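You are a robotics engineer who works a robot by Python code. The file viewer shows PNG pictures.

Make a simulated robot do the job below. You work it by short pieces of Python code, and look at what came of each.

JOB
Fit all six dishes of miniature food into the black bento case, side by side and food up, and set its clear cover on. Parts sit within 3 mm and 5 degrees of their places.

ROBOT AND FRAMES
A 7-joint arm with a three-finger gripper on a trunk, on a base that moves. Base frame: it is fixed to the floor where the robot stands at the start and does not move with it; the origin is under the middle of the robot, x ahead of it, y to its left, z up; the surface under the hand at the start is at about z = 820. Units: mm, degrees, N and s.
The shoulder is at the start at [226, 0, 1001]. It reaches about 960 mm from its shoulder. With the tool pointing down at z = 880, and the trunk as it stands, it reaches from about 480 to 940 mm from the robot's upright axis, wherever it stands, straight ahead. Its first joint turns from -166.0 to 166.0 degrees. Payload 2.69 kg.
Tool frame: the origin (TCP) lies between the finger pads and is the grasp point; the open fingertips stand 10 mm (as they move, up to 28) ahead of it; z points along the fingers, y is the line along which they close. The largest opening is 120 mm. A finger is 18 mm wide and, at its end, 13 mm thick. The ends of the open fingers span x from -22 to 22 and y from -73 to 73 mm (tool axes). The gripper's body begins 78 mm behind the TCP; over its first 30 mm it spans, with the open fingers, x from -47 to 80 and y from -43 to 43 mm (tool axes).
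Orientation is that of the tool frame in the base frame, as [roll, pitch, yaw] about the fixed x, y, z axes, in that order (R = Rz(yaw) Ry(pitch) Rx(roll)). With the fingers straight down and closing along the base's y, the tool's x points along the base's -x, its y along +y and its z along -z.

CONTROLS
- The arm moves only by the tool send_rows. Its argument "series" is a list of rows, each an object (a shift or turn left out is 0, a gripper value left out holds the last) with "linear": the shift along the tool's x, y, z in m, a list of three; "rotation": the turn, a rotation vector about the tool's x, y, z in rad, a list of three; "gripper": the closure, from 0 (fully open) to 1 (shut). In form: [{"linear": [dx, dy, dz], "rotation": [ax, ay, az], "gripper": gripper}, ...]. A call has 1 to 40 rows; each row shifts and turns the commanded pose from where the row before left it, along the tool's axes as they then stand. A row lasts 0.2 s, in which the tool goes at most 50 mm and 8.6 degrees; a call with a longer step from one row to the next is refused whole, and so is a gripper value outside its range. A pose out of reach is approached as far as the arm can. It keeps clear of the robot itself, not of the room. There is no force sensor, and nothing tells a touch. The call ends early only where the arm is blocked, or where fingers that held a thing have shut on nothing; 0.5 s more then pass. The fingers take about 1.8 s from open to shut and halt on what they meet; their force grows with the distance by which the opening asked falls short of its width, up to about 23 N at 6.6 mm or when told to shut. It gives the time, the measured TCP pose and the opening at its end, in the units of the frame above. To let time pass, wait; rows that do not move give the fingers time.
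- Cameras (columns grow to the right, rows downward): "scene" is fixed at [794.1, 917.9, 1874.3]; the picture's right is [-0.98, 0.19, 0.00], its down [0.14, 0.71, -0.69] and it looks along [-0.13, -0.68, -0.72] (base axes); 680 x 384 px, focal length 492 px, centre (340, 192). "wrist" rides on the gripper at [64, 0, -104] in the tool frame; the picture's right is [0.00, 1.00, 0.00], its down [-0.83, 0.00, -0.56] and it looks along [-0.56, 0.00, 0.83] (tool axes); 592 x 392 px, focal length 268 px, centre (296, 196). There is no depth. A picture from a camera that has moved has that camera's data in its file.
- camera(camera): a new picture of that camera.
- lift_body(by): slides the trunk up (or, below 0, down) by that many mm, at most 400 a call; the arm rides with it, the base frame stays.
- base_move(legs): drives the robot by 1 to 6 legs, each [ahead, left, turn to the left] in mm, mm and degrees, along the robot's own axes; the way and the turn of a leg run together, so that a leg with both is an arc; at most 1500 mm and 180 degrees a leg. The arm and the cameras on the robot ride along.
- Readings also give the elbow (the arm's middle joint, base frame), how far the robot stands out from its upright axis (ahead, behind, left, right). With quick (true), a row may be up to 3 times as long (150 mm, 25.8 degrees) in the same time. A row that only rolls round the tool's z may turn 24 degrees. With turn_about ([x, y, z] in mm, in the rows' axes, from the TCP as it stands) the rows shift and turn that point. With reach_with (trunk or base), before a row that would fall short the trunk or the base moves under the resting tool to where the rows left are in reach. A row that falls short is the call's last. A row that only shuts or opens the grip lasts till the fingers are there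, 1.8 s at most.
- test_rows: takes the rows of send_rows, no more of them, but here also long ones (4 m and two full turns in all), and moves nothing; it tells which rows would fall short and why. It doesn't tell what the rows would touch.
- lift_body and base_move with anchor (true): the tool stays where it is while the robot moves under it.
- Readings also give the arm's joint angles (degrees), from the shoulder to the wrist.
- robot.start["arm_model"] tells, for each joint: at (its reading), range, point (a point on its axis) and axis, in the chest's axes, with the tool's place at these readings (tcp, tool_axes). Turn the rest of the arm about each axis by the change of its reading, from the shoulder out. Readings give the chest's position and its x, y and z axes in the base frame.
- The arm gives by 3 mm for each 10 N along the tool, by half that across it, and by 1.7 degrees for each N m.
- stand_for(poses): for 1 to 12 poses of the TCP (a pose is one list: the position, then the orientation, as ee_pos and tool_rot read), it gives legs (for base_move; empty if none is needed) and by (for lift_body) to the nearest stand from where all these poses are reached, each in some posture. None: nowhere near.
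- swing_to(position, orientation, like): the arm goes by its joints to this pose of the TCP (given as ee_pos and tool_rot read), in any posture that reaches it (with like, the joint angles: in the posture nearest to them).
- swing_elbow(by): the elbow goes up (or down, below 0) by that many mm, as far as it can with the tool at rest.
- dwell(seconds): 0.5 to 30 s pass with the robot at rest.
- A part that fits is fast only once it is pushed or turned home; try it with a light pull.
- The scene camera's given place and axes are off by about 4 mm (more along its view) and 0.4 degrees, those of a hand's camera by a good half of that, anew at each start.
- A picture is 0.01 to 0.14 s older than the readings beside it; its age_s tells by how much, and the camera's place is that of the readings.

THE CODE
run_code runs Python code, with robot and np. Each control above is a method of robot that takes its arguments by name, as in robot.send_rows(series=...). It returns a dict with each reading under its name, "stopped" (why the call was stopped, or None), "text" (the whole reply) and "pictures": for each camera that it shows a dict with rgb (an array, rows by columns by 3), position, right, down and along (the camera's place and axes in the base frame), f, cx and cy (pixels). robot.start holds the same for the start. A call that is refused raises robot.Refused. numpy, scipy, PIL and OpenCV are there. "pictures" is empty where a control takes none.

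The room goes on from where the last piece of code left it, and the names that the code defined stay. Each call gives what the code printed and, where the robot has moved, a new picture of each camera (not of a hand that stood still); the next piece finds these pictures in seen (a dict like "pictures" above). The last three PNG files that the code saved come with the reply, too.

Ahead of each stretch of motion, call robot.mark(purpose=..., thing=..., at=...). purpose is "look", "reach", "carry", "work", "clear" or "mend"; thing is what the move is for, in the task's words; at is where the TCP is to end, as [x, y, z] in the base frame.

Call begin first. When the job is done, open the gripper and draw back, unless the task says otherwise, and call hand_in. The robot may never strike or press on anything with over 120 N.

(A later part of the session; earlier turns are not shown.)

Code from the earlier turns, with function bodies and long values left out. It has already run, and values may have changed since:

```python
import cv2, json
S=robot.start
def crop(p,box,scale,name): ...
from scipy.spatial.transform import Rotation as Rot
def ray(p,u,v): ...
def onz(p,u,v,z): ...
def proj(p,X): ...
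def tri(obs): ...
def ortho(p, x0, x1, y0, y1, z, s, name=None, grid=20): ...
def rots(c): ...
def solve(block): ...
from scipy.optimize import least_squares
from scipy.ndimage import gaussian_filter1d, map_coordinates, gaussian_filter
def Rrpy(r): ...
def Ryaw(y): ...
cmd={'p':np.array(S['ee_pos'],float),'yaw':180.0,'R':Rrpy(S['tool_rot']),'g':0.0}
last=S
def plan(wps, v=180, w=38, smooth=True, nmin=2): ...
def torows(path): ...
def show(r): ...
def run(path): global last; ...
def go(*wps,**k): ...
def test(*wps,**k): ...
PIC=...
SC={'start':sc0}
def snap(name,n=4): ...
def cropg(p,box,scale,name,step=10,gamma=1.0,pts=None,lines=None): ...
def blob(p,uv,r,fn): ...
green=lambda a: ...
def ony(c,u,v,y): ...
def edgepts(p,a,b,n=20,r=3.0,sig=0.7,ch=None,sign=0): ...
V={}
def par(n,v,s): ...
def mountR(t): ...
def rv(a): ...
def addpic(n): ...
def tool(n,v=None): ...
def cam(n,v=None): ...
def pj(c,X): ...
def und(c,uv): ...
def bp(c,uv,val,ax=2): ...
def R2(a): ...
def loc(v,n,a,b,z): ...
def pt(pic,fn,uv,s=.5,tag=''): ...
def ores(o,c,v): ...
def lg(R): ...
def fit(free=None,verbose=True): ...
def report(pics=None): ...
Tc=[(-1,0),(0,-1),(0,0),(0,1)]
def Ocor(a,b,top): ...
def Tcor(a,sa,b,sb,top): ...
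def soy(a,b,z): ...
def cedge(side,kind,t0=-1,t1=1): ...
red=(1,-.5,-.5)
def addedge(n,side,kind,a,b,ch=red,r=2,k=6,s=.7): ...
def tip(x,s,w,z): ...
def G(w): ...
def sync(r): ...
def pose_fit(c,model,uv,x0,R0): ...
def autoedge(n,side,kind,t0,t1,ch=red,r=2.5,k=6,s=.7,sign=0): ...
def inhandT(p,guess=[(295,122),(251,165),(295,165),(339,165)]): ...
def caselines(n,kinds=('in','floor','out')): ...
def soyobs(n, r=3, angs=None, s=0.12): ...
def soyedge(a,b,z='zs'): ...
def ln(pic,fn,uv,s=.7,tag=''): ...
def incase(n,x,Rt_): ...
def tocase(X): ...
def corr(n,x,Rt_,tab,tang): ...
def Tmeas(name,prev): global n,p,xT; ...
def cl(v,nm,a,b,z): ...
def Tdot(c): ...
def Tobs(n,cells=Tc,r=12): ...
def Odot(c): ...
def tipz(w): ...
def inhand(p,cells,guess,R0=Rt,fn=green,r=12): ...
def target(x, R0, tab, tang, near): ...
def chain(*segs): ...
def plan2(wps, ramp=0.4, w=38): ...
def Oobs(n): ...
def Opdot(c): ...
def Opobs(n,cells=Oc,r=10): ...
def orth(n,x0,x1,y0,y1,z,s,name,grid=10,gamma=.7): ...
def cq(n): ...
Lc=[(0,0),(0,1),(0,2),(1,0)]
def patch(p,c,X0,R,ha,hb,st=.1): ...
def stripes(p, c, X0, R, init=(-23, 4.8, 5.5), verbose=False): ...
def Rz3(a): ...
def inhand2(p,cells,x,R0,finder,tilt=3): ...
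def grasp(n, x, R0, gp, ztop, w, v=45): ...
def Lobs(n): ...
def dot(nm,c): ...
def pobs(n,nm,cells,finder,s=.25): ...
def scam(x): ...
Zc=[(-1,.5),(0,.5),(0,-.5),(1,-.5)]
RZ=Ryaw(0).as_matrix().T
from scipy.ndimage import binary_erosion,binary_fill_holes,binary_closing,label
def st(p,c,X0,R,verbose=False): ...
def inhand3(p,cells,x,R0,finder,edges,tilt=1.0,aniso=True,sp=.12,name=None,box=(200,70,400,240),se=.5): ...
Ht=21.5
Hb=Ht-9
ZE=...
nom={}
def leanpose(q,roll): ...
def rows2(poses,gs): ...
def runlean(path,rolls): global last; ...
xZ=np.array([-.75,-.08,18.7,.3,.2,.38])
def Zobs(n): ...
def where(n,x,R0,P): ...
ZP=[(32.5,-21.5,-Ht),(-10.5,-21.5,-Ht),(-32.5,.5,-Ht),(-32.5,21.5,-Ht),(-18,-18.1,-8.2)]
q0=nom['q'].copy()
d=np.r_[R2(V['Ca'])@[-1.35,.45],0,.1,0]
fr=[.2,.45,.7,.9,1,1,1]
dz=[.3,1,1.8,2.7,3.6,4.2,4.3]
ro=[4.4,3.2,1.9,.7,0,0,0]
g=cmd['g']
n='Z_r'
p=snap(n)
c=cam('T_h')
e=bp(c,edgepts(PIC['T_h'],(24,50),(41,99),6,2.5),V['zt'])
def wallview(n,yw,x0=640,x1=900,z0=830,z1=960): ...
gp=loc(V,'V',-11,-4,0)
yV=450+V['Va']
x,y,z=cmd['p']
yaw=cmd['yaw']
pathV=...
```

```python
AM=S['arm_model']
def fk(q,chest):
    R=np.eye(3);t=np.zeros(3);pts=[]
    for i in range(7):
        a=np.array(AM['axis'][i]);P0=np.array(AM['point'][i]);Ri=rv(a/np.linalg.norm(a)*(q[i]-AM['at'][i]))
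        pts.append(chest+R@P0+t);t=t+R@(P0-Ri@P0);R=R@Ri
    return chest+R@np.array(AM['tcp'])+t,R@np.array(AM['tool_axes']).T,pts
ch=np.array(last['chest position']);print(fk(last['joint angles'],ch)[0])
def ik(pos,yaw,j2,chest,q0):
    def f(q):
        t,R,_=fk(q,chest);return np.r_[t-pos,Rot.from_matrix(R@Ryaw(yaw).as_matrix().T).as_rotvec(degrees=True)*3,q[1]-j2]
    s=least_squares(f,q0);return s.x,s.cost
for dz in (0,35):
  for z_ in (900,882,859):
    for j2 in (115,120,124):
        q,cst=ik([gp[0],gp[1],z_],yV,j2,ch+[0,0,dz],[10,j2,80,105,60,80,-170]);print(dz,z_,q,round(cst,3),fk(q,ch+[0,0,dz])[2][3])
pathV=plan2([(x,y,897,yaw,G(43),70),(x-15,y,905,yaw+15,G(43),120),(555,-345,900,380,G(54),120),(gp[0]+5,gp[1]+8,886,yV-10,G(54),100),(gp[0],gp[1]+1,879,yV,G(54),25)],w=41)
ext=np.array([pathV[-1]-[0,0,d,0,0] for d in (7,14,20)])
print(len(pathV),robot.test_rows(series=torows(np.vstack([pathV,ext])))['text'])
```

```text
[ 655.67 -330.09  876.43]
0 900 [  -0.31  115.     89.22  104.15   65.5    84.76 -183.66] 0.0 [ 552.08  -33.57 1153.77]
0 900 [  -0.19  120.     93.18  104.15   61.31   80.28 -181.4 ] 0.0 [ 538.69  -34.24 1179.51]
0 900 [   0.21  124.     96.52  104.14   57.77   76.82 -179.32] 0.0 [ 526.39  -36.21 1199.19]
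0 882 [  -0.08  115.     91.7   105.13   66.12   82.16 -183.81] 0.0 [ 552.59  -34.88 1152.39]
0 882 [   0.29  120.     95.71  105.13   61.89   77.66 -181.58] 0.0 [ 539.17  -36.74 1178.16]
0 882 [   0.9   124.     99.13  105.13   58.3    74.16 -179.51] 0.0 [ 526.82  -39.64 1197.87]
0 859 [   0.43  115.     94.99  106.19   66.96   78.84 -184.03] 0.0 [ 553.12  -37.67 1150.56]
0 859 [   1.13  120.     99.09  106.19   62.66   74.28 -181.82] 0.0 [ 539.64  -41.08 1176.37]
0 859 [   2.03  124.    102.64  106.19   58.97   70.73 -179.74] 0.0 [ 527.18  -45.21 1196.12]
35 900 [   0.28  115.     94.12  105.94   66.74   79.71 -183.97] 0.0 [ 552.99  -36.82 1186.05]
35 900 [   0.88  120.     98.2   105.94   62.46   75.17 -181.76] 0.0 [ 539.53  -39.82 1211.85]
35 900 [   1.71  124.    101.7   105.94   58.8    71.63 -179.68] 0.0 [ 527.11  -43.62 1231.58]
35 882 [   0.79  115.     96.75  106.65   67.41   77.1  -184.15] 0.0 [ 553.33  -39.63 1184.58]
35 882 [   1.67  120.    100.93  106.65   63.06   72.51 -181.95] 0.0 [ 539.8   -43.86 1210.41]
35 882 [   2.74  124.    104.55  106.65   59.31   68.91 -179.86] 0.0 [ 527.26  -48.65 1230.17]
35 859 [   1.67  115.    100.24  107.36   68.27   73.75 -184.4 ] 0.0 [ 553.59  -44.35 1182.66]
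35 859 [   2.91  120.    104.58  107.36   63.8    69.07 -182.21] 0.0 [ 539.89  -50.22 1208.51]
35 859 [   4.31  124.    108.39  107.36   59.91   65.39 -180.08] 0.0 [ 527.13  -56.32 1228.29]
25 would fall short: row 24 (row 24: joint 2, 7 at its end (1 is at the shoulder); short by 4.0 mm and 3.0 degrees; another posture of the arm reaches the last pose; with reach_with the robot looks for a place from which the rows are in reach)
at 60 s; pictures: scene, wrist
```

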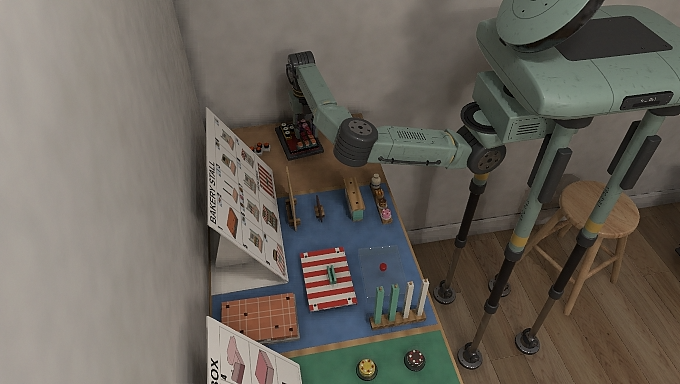

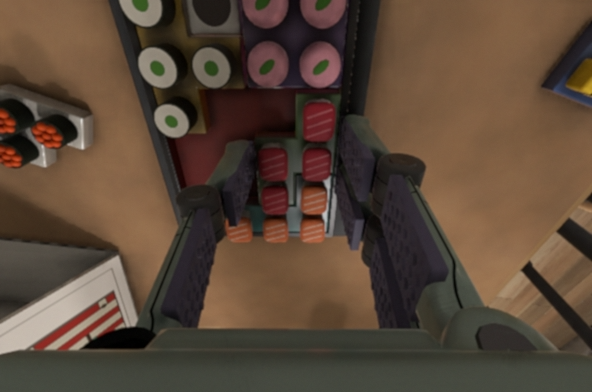

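```python
for off in (12,14):
    yV=450+V['Va']-off;gp=np.array([V['Vx'],V['Vy']])+R2(V['Va']-off)@[-13,-.2]
    for j2 in (105,112,118,124):
        q,cst=ik([gp[0],gp[1],870],yV,j2,ch,[10,j2,80,105,60,80,-170]);print(q)
    pathV=plan2([(x,y,899,yaw,G(43),70),(x-15,y,910,yaw+15,G(43),120),(555,-345,908,380,G(62),120),(gp[0],gp[1]+2,896,yV,G(62),100),(gp[0],gp[1]+.7,882,yV,G(62),30)],w=41)
    ext=np.array([pathV[-1]-[0,0,d,0,0] for d in (7,14,23)])
    print(off,gp,len(pathV),robot.test_rows(series=torows(np.vstack([pathV,ext])))['text'])
```

```text
[  -0.84  105.     85.51  106.94   74.35   89.82 -175.47]
[  -1.08  112.     90.63  106.94   69.02   83.17 -173.26]
[  -0.74  118.     95.22  106.94   64.16   77.66 -170.84]
[   0.21  124.    100.21  106.94   58.9    72.33 -167.86]
12 [ 502.51 -384.79] 25 every row is in reach
[  -0.91  105.     85.49  107.     74.35   89.82 -173.45]
[  -1.16  112.     90.61  106.99   69.02   83.17 -171.24]
[  -0.82  118.     95.2   106.99   64.17   77.66 -168.82]
[   0.12  124.    100.17  106.99   58.91   72.33 -165.84]
14 [ 502.67 -384.36] 25 every row is in reach
at 60 s; pictures: scene, wrist
```

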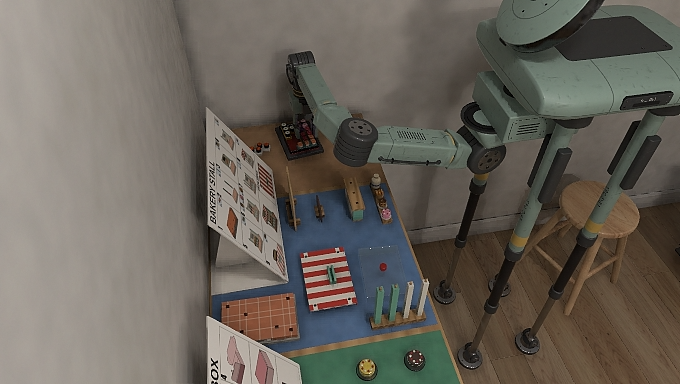

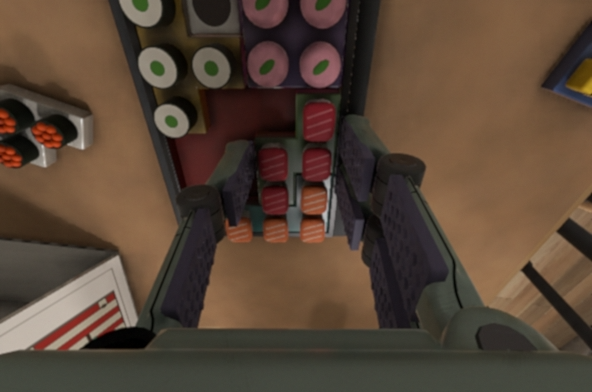

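```python
pathV=plan2([(x,y,899,yaw,G(43),70),(x-15,y,910,yaw+15,G(43),120),(555,-345,908,380,G(65),120),(gp[0],gp[1]+2,896,yV,G(65),100),(gp[0],gp[1]+.7,882,yV,G(65),30)],w=41)
robot.mark(purpose='reach',thing='dish of rolled egg',at=[gp[0],gp[1],860])
run(pathV)
n='V_p';p=snap(n);addpic(n);cropg(p,(210,70,390,220),7,'a.png',gamma=.6)
```

```text
{'stopped': None, 'time_s': 65.1, 'ee_pos': [502.0, -384.3, 882.5], 'tool_rot': [-179.9, 0.0, 66.8], 'gripper_width': 63.6, 'joint angles': [-1.4, 114.0, 90.2, 106.5, 66.8, 83.2, -170.5], 'elbow': [558.4, -27.3, 1146.9], 'chest position': [125.9, -0.1, 1000.6]}
V_p [ 502.  -384.3  882.5] [-179.9    0.    66.8] 63.6 [ 525.7 -326.6  986.1]
at 65 s; pictures: scene, wrist, a.png
```

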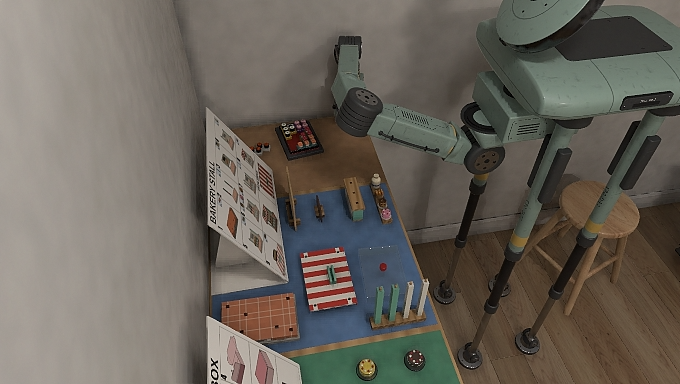

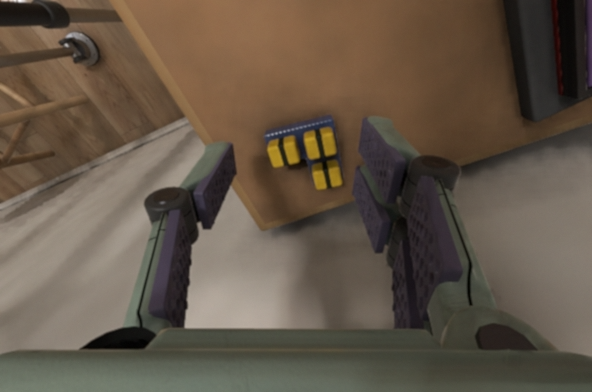

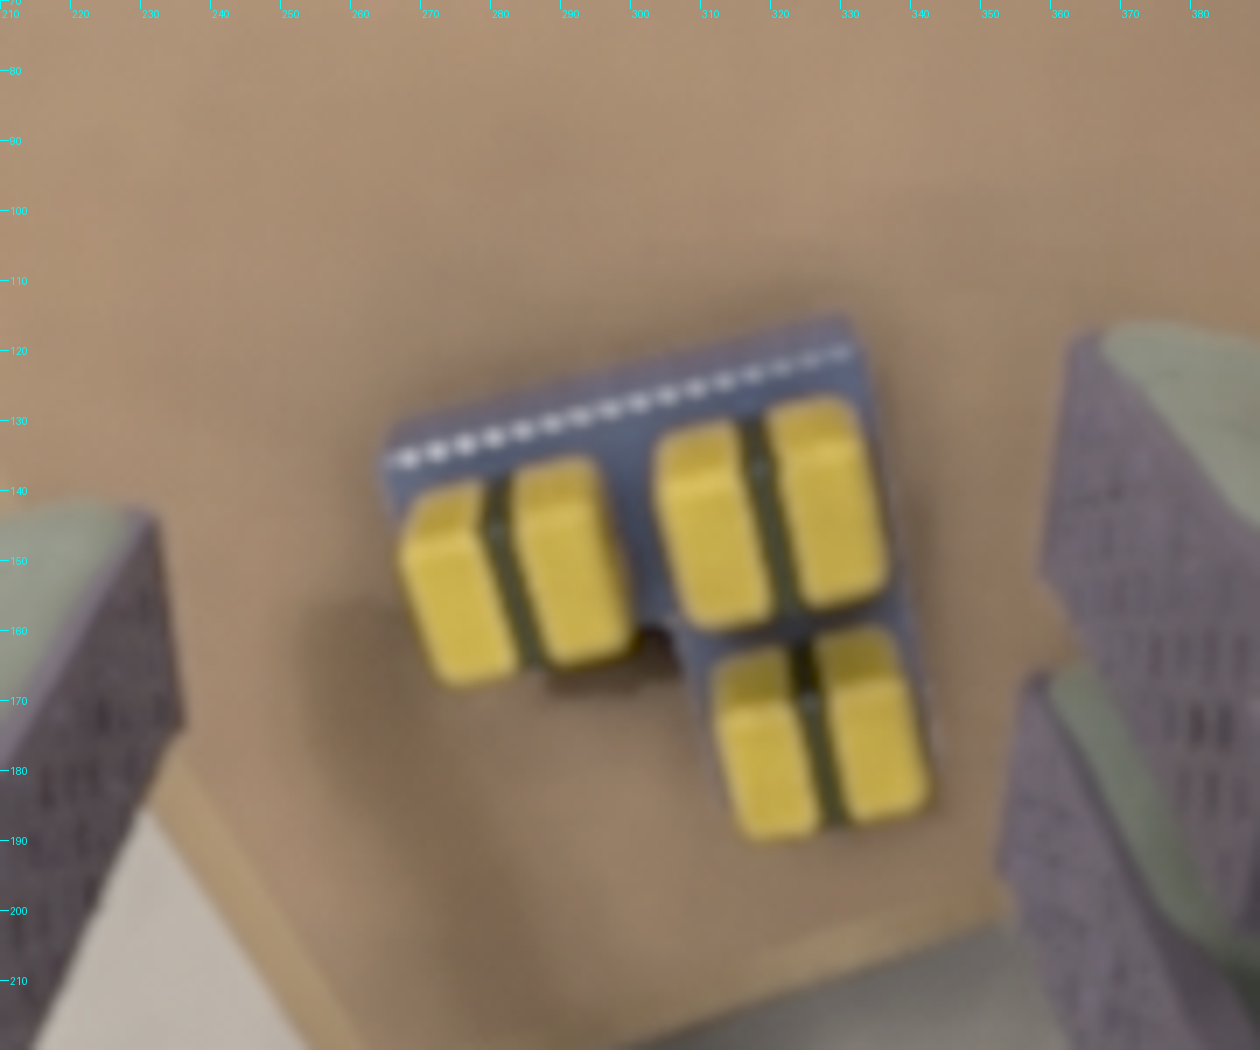

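```python
RV=Ryaw(90).as_matrix().T;Vc=[(0,0),(-1,0),(0,-1)]
blue=(-1,0,1)
# depths below a reference plane 21.5 above the dish's bottom
VEb=[(-29,10.5,-12,10.5,Ht-.2,blue),(-9,10.5,8,10.5,Ht-.2,blue),(10.5,8,10.5,-8,Hb+.4,blue),(-32.5,9,-32.5,6,Hb+.4,blue),(-10.5,-13,-10.5,-22,Hb+.4,blue)]
x0=np.r_[bp(cam('tool'),np.array((320.3,147.)),41),0,0,-14]
xV=inhand3(p,[],x0,RV,None,VEb,tilt=.1,name='a.png',box=(210,70,390,220))
c=cam('tool')
def todish(x,R0,uv,depth):
    R=rv(x[3:])@R0;c2=dict(c,o=(c['o']-x[:3])@R,R=R.T@c['R']);return bp(c2,np.array(uv,float),-depth)[...,:2]
yel=(.5,.5,-1)
for a,b in [((275,167.7),(297,164)),((311,160),(334,155.5)),((318,190),(340,186.5)),((267.5,150),(272,165)),((304,141),(308,157)),((312.3,174),(315.5,187)),((333.5,135),(336.8,152)),((339.5,170),(342.5,183))]:
    print(todish(xV,RV,edgepts(p,a,b,2,2,ch=yel),1).ravel())
```

```text
[ -0.53  13.98  41.95   0.    -0.   -13.85] pts [] edges [ 0.05 -0.05 -0.18 -0.05  0.23]
[-29.15  -6.32 -15.62  -6.8 ]
[-6.95 -6.34  6.77 -6.51]
[ -7.02 -28.22   6.99 -28.42]
[-30.12   5.49 -30.18  -4.45]
[-8.28  5.83 -8.1  -4.46]
[ -7.92 -16.26  -7.89 -25.92]
[ 8.39  5.37  8.21 -5.32]
[  8.46 -17.48   8.46 -27.07]
at 65 s; pictures: a.png
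```

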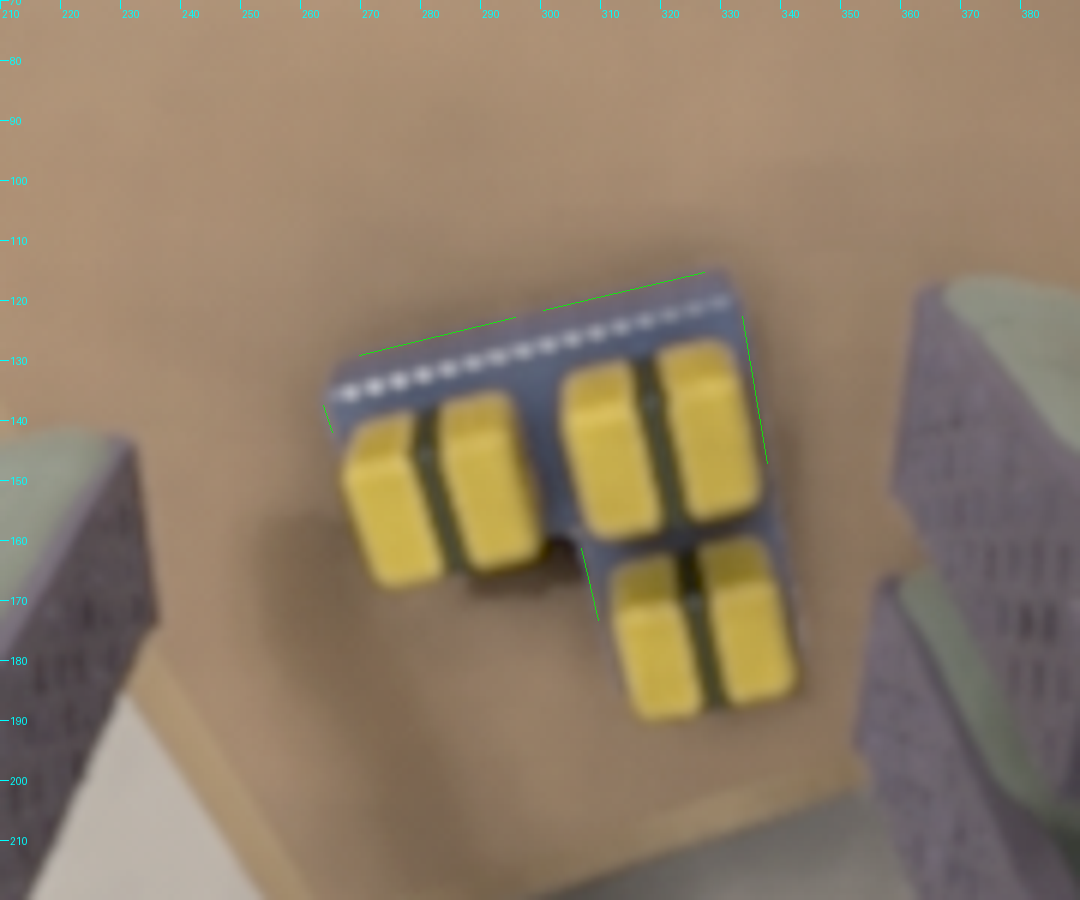

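```python
q=cmd['p']+cmd['R'].apply([-.3,1.0,0]);yaw=cmd['yaw'];g=cmd['g']
path=plan2([(q[0],q[1],872,yaw,g,40),(q[0],q[1],859.5,yaw,g,40)])
run(np.vstack([path]+[[*path[-1][:4],G(w)] for w in (58,52,46,40,35,30,30)]))
p=snap('V_g');cropg(p,(210,90,390,240),7,'a.png',gamma=.6)
```

```text
{'stopped': None, 'time_s': 68.8, 'ee_pos': [502.2, -384.0, 858.9], 'tool_rot': [-179.9, 0.0, 66.8], 'gripper_width': 39.1, 'joint angles': [-0.9, 111.8, 92.0, 107.4, 69.6, 81.8, -171.5], 'elbow': [561.4, -28.2, 1136.3], 'chest position': [125.9, -0.1, 1001.4]}
V_g [ 502.2 -384.   858.9] [-179.9    0.    66.8] 39.1 [ 527.2 -328.3  961.8]
at 69 s; pictures: scene, wrist, a.png
```

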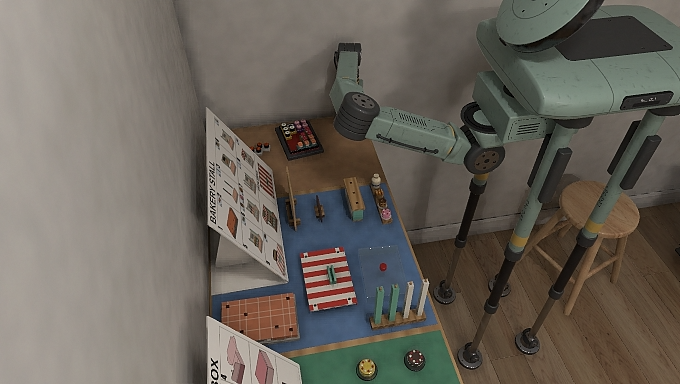

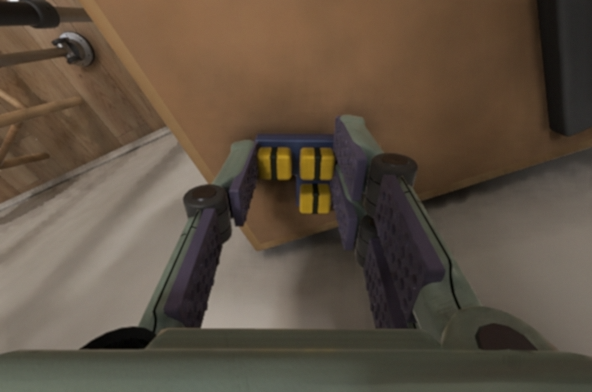

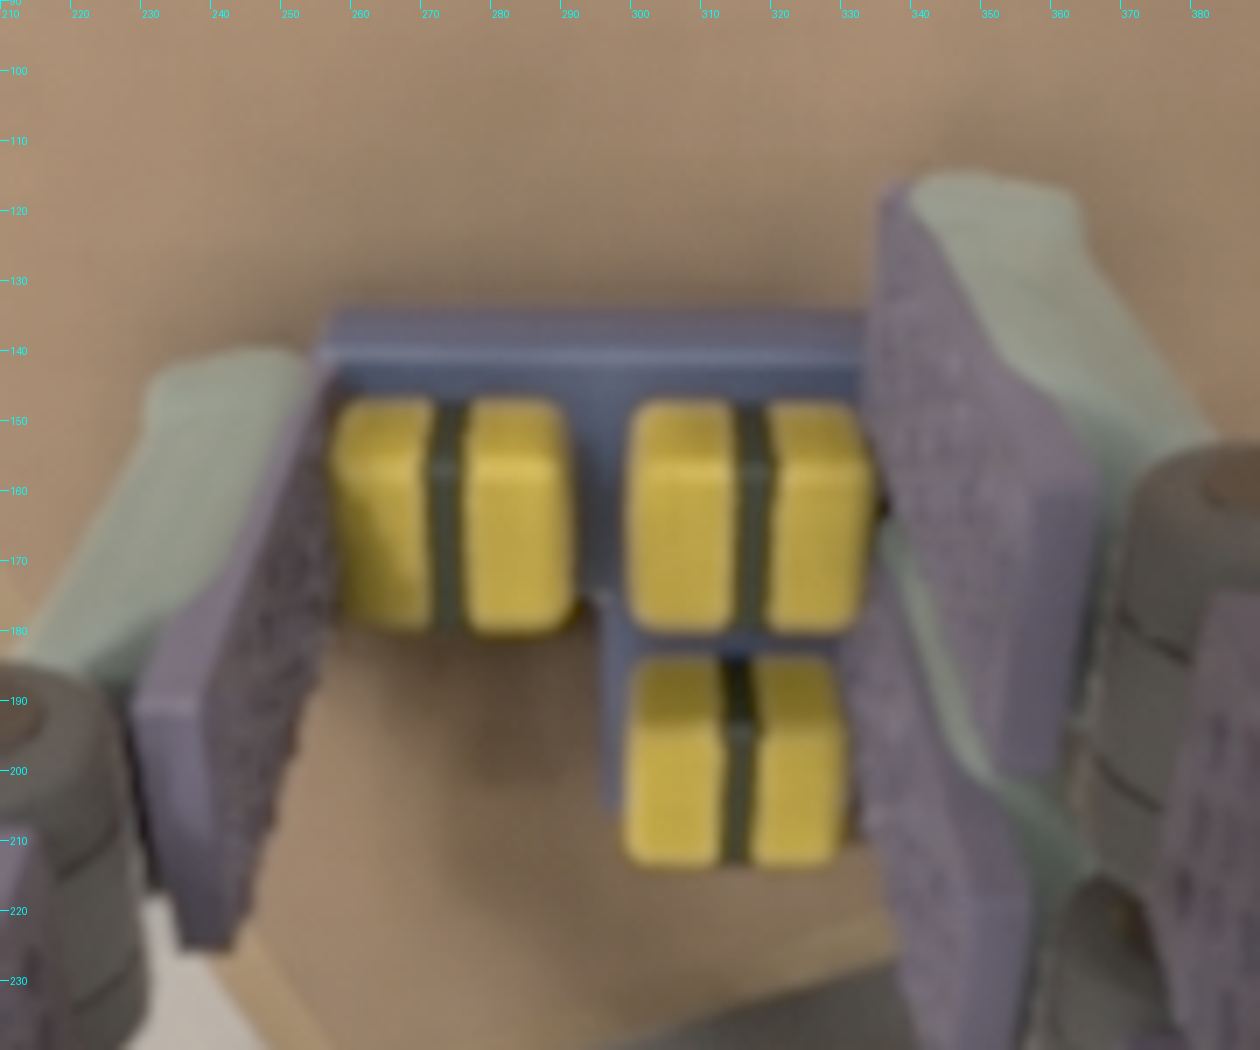

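```python
VE=[(-28,10.5,-12,10.5,Ht-.2,blue),(-9,10.5,6,10.5,Ht-.2,blue),(-10.5,-14,-10.5,-29,Hb+.4,blue)]
for a,b in [(0,0),(-22,0),(0,-22)]:
    VE+=[(a-1.3,b+4,a-1.3,b-4,.5,yel),(a+1.3,b-4,a+1.3,b+4,.5,yel),(a-6,b-6.7,a-3,b-6.7,1,yel),(a+3,b-6.7,a+6,b-6.7,1,yel),(a-6,b+6.8,a-3,b+6.8,Hb-.5,yel),(a+3,b+6.8,a+6,b+6.8,Hb-.5,yel)]
xV=inhand3(p,[],np.r_[bp(c,np.array((317.6,169.)),19),0,0,0],RV,None,VE,tilt=.3,name='a.png',box=(210,90,390,240))
def bandc(p,u,v):
    pr=p['rgb'][v-1:v+2,u-8:u+9].astype(float).mean(0)@np.array(yel);w=np.clip(np.linspace(pr[:3].mean(),pr[-3:].mean(),17)-pr,0,None)/np.linspace(pr[:3].mean(),pr[-3:].mean(),17);w=np.clip(w-.3,0,None);return (w*(np.arange(u-8,u+9)+.5)).sum()/w.sum()
u1,u2=bandc(p,273,168),bandc(p,317,168)
for z_ in (18,19,20,21): print(z_,bp(c,np.array([(u1,168.5),(u2,168.5)]),z_)[:,1])
for nm in ('O_g','L_g','Z_g','V_g'):
    print(nm,PIC[nm]['gw'],edgepts(PIC[nm],(337,222),(341,243),3,4)[:,0],edgepts(PIC[nm],(252,199),(246,220),3,4)[:,0])
```

```text
[-2.37 10.86 18.92 -0.03 -0.3   0.44] pts [] edges [-0.2  -0.54  0.42  0.25  0.52 -0.22 -0.27  0.27  0.27  0.52  0.12 -0.58 -0.15  0.35  0.25  0.1   0.44 -0.26 -0.33  1.    0.86]
18 [-11.16  10.81]
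19 [-11.25  10.89]
20 [-11.35  10.98]
21 [-11.45  11.07]
O_g 38.8 [337.29 339.49 341.49] [252.38 249.48 247.44]
L_g 39.2 [337.79 340.08 342.38] [251.52 248.23 246.1 ]
Z_g 36.2 [335.23 337.43 338.94] [254.4  251.5  248.98]
V_g 39.1 [337.49 339.49 341.79] [251.71 248.62 246.  ]
at 69 s; pictures: a.png
```

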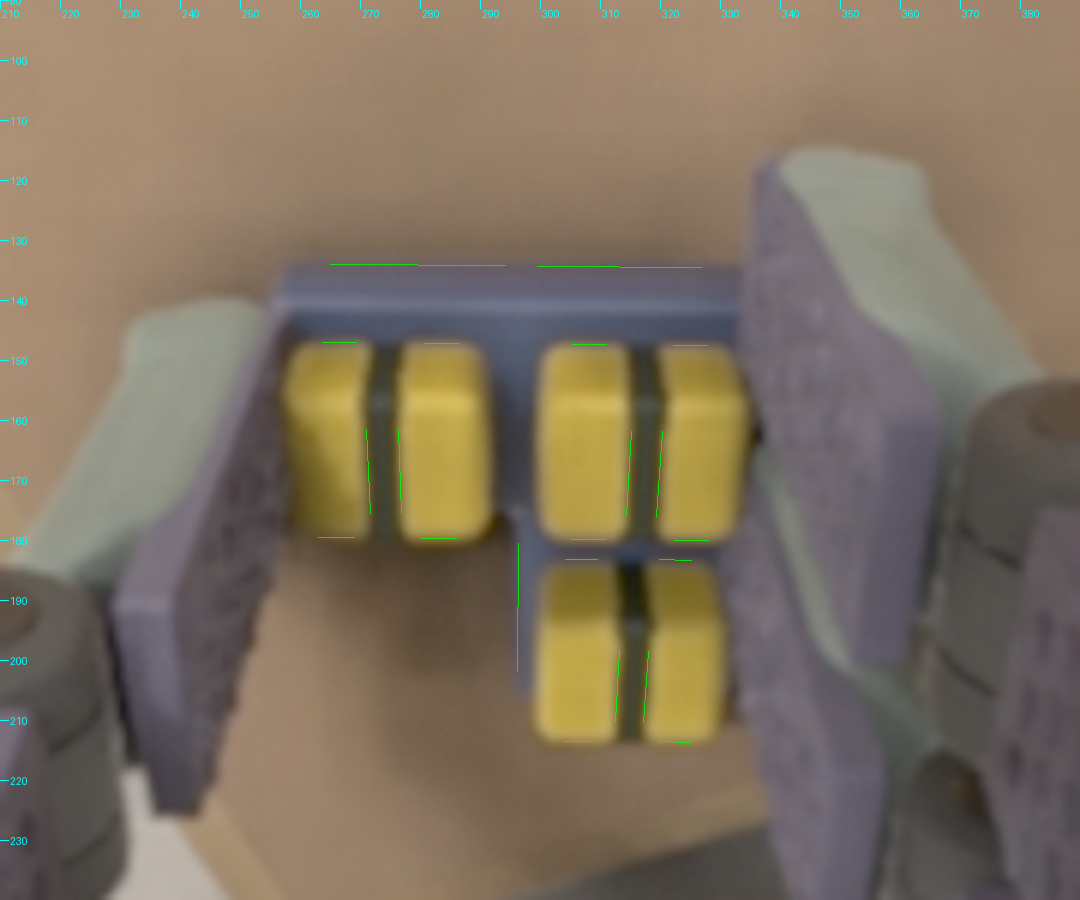

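```python
xV0=np.r_[xV[:3],0,0,xV[5]]
tx,ty,tyaw=target(xV0,RV,(32.9,32.8),-90,369);zpl=V['zf']+21.5+xV[2];print(tx,ty,tyaw,zpl)
x,y,z=cmd['p'];yaw=cmd['yaw'];g=cmd['g']
robot.mark(purpose='carry',thing='dish of rolled egg',at=[tx,ty,zpl])
run(plan2([(x,y,z+10,yaw,g,20),(x+8,y+12,885,yaw-5,g,80),(x+60,y+55,912,yaw-22,g,120),(tx-10,ty-3,912,tyaw,g,120),(tx,ty+.5,903,tyaw,g,50),(tx,ty+.5,zpl+12.5,tyaw,g,25)]))
n='V_c';p=snap(n);addpic(n)
cropg(p,(150,20,592,280),3,'b.png',gamma=.55,step=20,lines=caselines(n))
xV=inhand3(p,[],xV,RV,None,VE,tilt=.3,name='a.png',box=(210,90,390,240))
```

```text
708.5161195198057 -289.2481130004622 369.1278452415463 875.8413143297776
{'stopped': None, 'time_s': 73.1, 'ee_pos': [707.7, -288.3, 888.3], 'tool_rot': [-179.9, 0.1, 8.9], 'gripper_width': 39.1, 'joint angles': [-13.2, 103.6, 86.4, 85.8, 76.6, 94.5, -82.4], 'elbow': [575.3, 45.8, 1086.1], 'chest position': [125.9, -0.1, 1001.5]}
V_c [ 707.7 -288.3  888.3] [-179.9    0.1    8.9] 39.1 [ 770.2 -279.8  992.1]
[-1.84 10.88 17.67 -0.3   0.49  0.56] pts [] edges [-0.41 -0.71 -0.79  0.49  0.28  0.14  0.21  0.34  0.14  0.46  0.34 -0.93  0.01  0.5   0.37  0.21  0.34 -0.12 -0.03]
at 73 s; pictures: scene, wrist, b.png, a.png
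```

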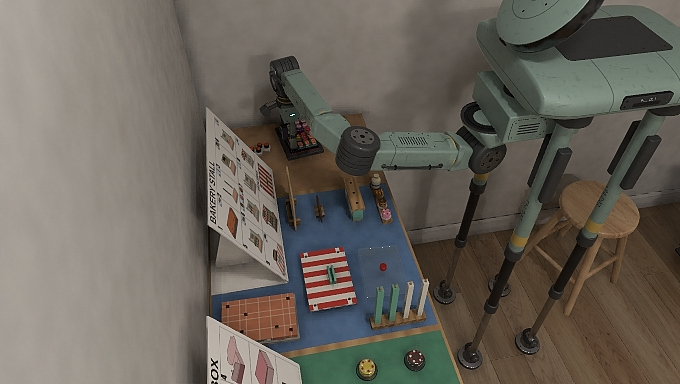

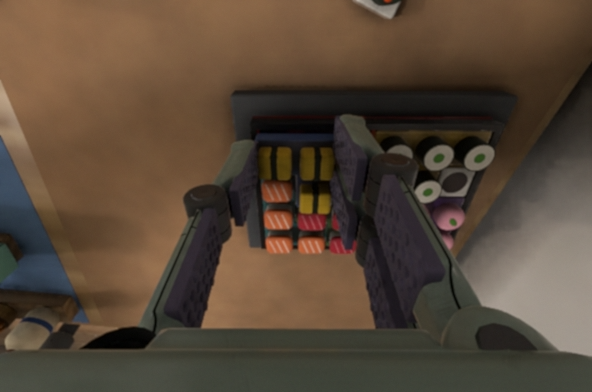

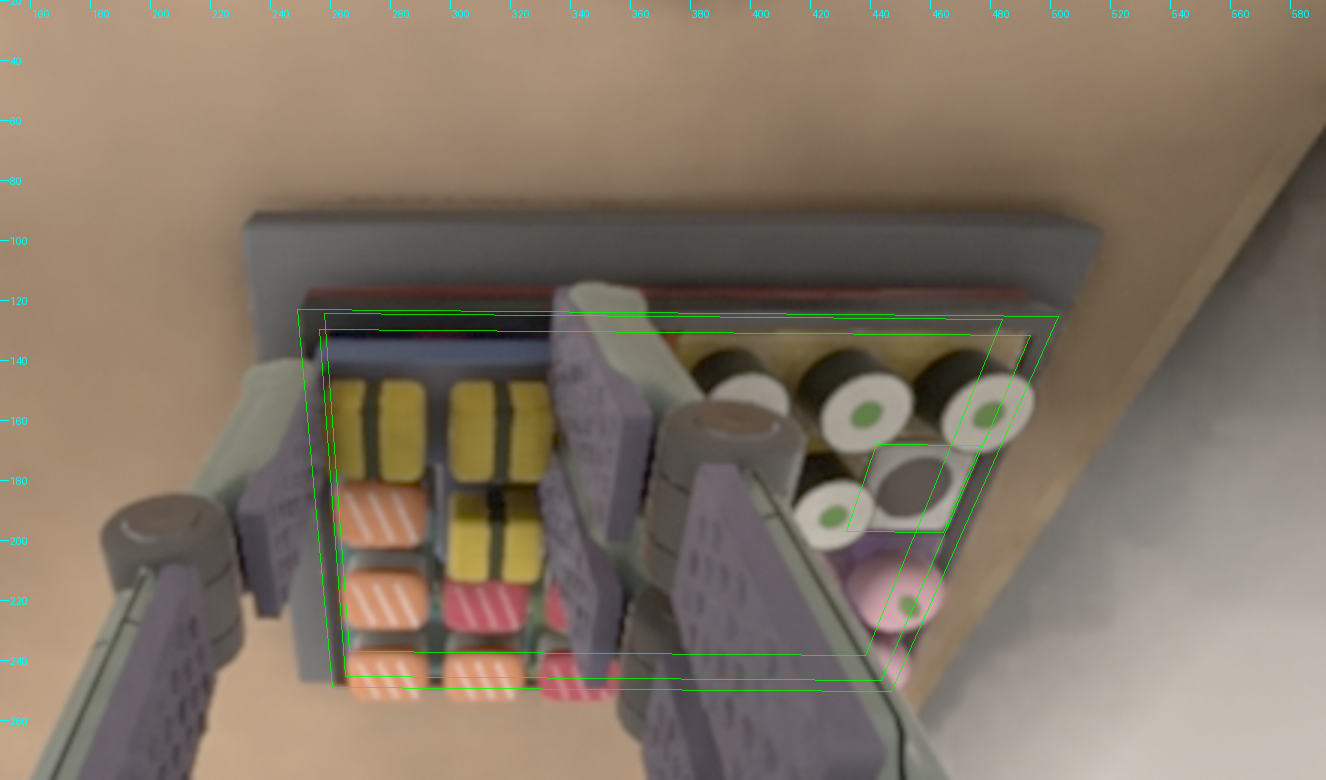

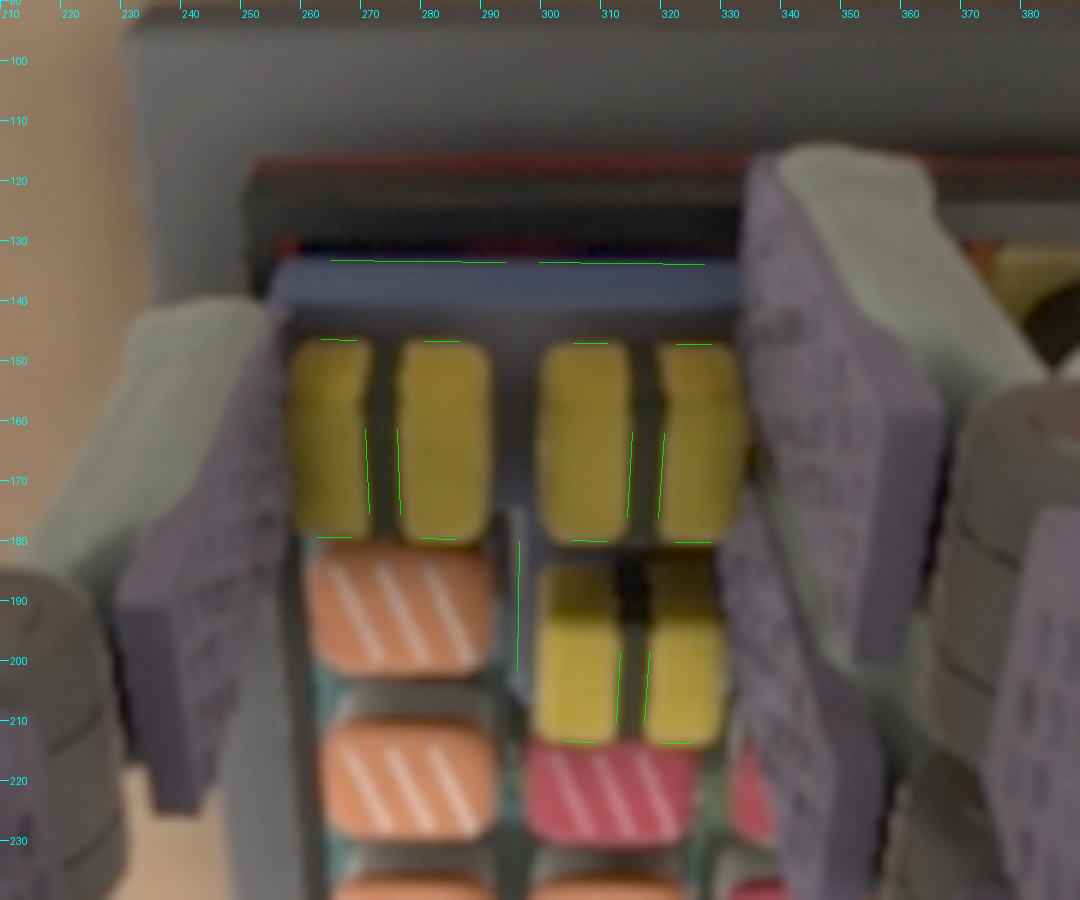

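```python
xV=np.array([-2.0,10.87,18.1,0,0,.42])
def Vobs(n):
    Tobs(n,Tc[:3],r=8);fit(lambda k:k.startswith(n+'.'),False);soyobs(n,s=.2)
    pobs(n,'L',Lc,st,.35)
    for a in [('F','flb',-.85,.9,red,2.5,8,.9),('E','fl',.45,.9,red,2.5,4,.7),('E','fl',-.9,-.6,red,2.5,3,.7),('W','fl',.6,.9,red,2.5,3,.9)]: autoedge(n,*a)
    fit(verbose=False);report([n])
Vobs(n)
x,y,yaw,h=corr(n,xV,RV,(33.0,32.9),-90)
print({k:round(float(V[k]),2) for k in V if '_' in k and '.' not in k or k in('ci','zw','zf','mx','my','mz','Cx','Cy','Ca')})
if np.hypot(x-cmd['p'][0],y-cmd['p'][1])<1 and abs(yaw-cmd['yaw'])<.6:
    z=cmd['p'][2]
    run(plan2([(x,y,z-1.5,yaw,cmd['g'],6),(x,y,z-(h-22.0),yaw,cmd['g'],14)]))
    n='V_d';p=snap(n);addpic(n);inhand3(p,[],xV,RV,None,VE[3:],tilt=.3);Vobs(n)
    x,y,yaw,h=corr(n,xV,RV,(33.3,33.7),-90)
    cropg(p,(220,80,540,280),4,'a.png',gamma=.5)
```

```text
soy [ 699.61 -390.37    7.46] 0.11276552606126716
V_c [-0.37  0.05 -0.2   0.1   0.05 -0.18] {'Tp': (-0.01, 0.05), 'soy': (0.03, 0.0), 'Lp': (0.03, 0.1), 'Fflb': (0.06, 0.46), 'Efl': (0.03, 0.27), 'Wfl': (-0.06, 0.08)}
now [33.02 33.46] 34.52 -90.17 [ 0.05 -0.1 ] shift [ 0.03 -0.55] 0.17
{'mx': 61.97, 'my': 0.37, 'mz': -101.57, 'Cx': 680.26, 'Cy': -337.78, 'Ca': 8.7, 'ci': 0.49, 'zw': 844.5, 'zf': 835.51, 'T_a': 33.61, 'T_b': -32.97, 'T_t': 0.29, 'O_a': -22.12, 'O_b': -44.65, 'O_t': -0.01, 'L_a': -33.19, 'L_b': 55.5, 'L_t': -90.33, 'Z_a': -22.58, 'Z_b': 11.85, 'Z_t': -89.87}
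{'stopped': None, 'time_s': 74.9, 'ee_pos': [707.9, -290.2, 876.9], 'tool_rot': [-179.8, 0.1, 9.2], 'gripper_width': 39.1, 'joint angles': [-13.2, 102.8, 87.3, 86.4, 77.4, 93.5, -83.2], 'elbow': [576.8, 45.9, 1082.7], 'chest position': [125.9, -0.1, 1001.5]}
V_d [ 707.9 -290.2  876.9] [-179.8    0.1    9.2] 39.1 [ 771.2 -280.5  979.5]
[-2.22 10.87 18.25 -0.15 -0.07  0.52] pts [] edges [ 0.38  0.39 -0.02  0.05  0.03  0.06  0.5   0.25 -0.64  0.08  0.19  0.11  0.17  0.4  -0.02 -0.  ]
soy [ 699.46 -390.42    7.46] 0.10712250612665525
V_d [-0.31 -0.56  0.22  0.11  0.1   0.08] {'Tp': (-0.01, 0.04), 'soy': (0.03, 0.02), 'Lp': (0.03, 0.1), 'Fflb': (0.09, 0.44), 'Efl': (-0.02, 0.05), 'Wfl': (-0.08, 0.24)}
now [33.03 32.31] 22.38 -89.74 [ 0.1  -0.11] shift [0.11 1.41] -0.26
at 75 s; pictures: scene, wrist, a.png
```

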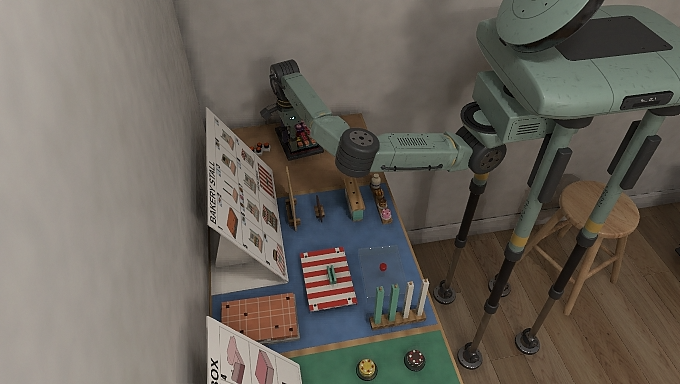

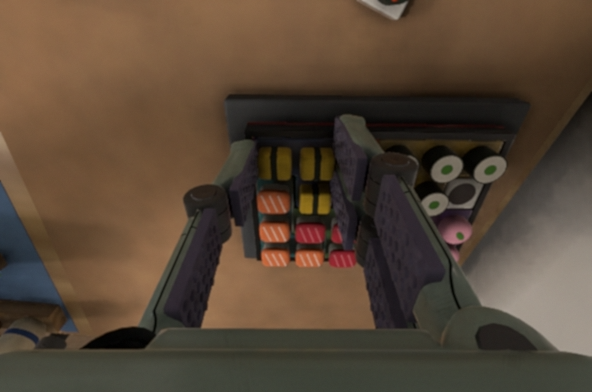

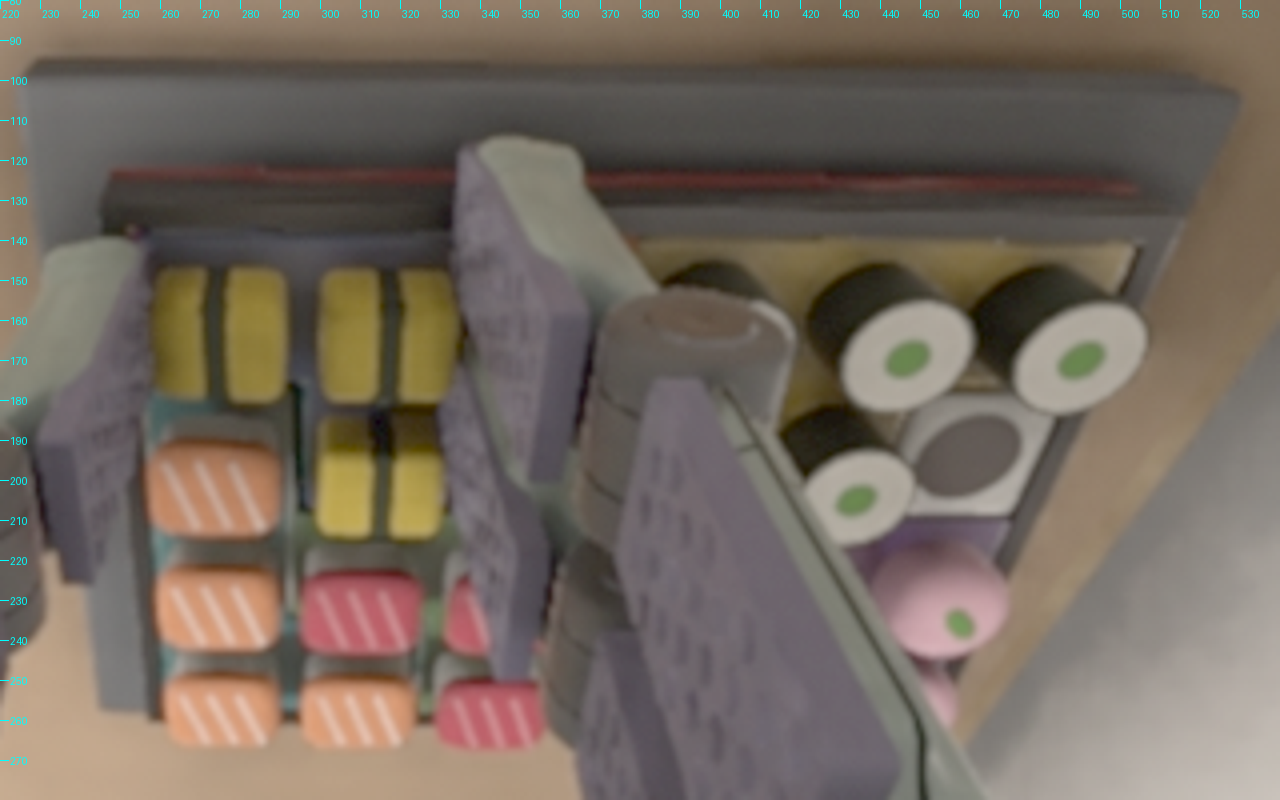

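```python
z=cmd['p'][2];g=cmd['g'];x0,y0=cmd['p'][:2]
run(np.array([[(x+x0)/2,(y+y0)/2,z,yaw,g],[x,y,z-.2,yaw,g],[x,y,z-.6,yaw,g],[x,y,z-.6,yaw,g],[x,y,z-.6,yaw,G(46)]]))
n='V_r';p=snap(n);addpic(n);xVr=inhand3(p,[],xV,RV,None,VE[3:],tilt=.3);Vobs(n)
corr(n,xVr,RV,(33.3,33.7),-90)
cropg(PIC['T_r'],(305,210,390,310),10,'a.png',gamma=.6)
cropg(PIC['Z_c'],(0,65,130,160),9,'b.png',gamma=.6)
cropg(PIC['L_c'],(215,255,295,335),11,'c.png',gamma=.6)
```

```text
{'stopped': None, 'time_s': 76.2, 'ee_pos': [710.1, -288.8, 876.3], 'tool_rot': [-179.9, 0.0, 8.8], 'gripper_width': 46.5, 'joint angles': [-13.3, 102.7, 87.3, 86.5, 77.4, 93.5, -82.7], 'elbow': [572.1, 47.8, 1083.1], 'chest position': [125.9, -0.1, 1001.5]}
V_r [ 710.1 -288.8  876.3] [-179.9    0.     8.8] 46.5 [ 770.6 -280.4  978.5]
[-2.2  10.8  18.81 -0.12 -0.29  0.47] pts [] edges [ 0.34  0.41 -0.26 -0.23  0.2   0.22  0.5   0.19 -0.23 -0.05 -0.03  0.17  0.19  0.45 -0.01  0.08  0.67]
soy [ 699.34 -390.45    7.48] 0.09844791504142011
V_r [-0.2  -0.9   0.47  0.07  0.03 -0.15] {'Tp': (-0.05, 0.19), 'soy': (0.01, 0.06), 'Lp': (0.05, 0.1), 'Fflb': (0.16, 0.32), 'Efl': (0.18, 0.69), 'Wfl': (-0.06, 0.18)}
now [33.09 33.41] 21.41 -90.27 [0.3 0.1] shift [0.11 0.32] 0.27
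at 76 s; pictures: scene, wrist, a.png, b.png, c.png
```

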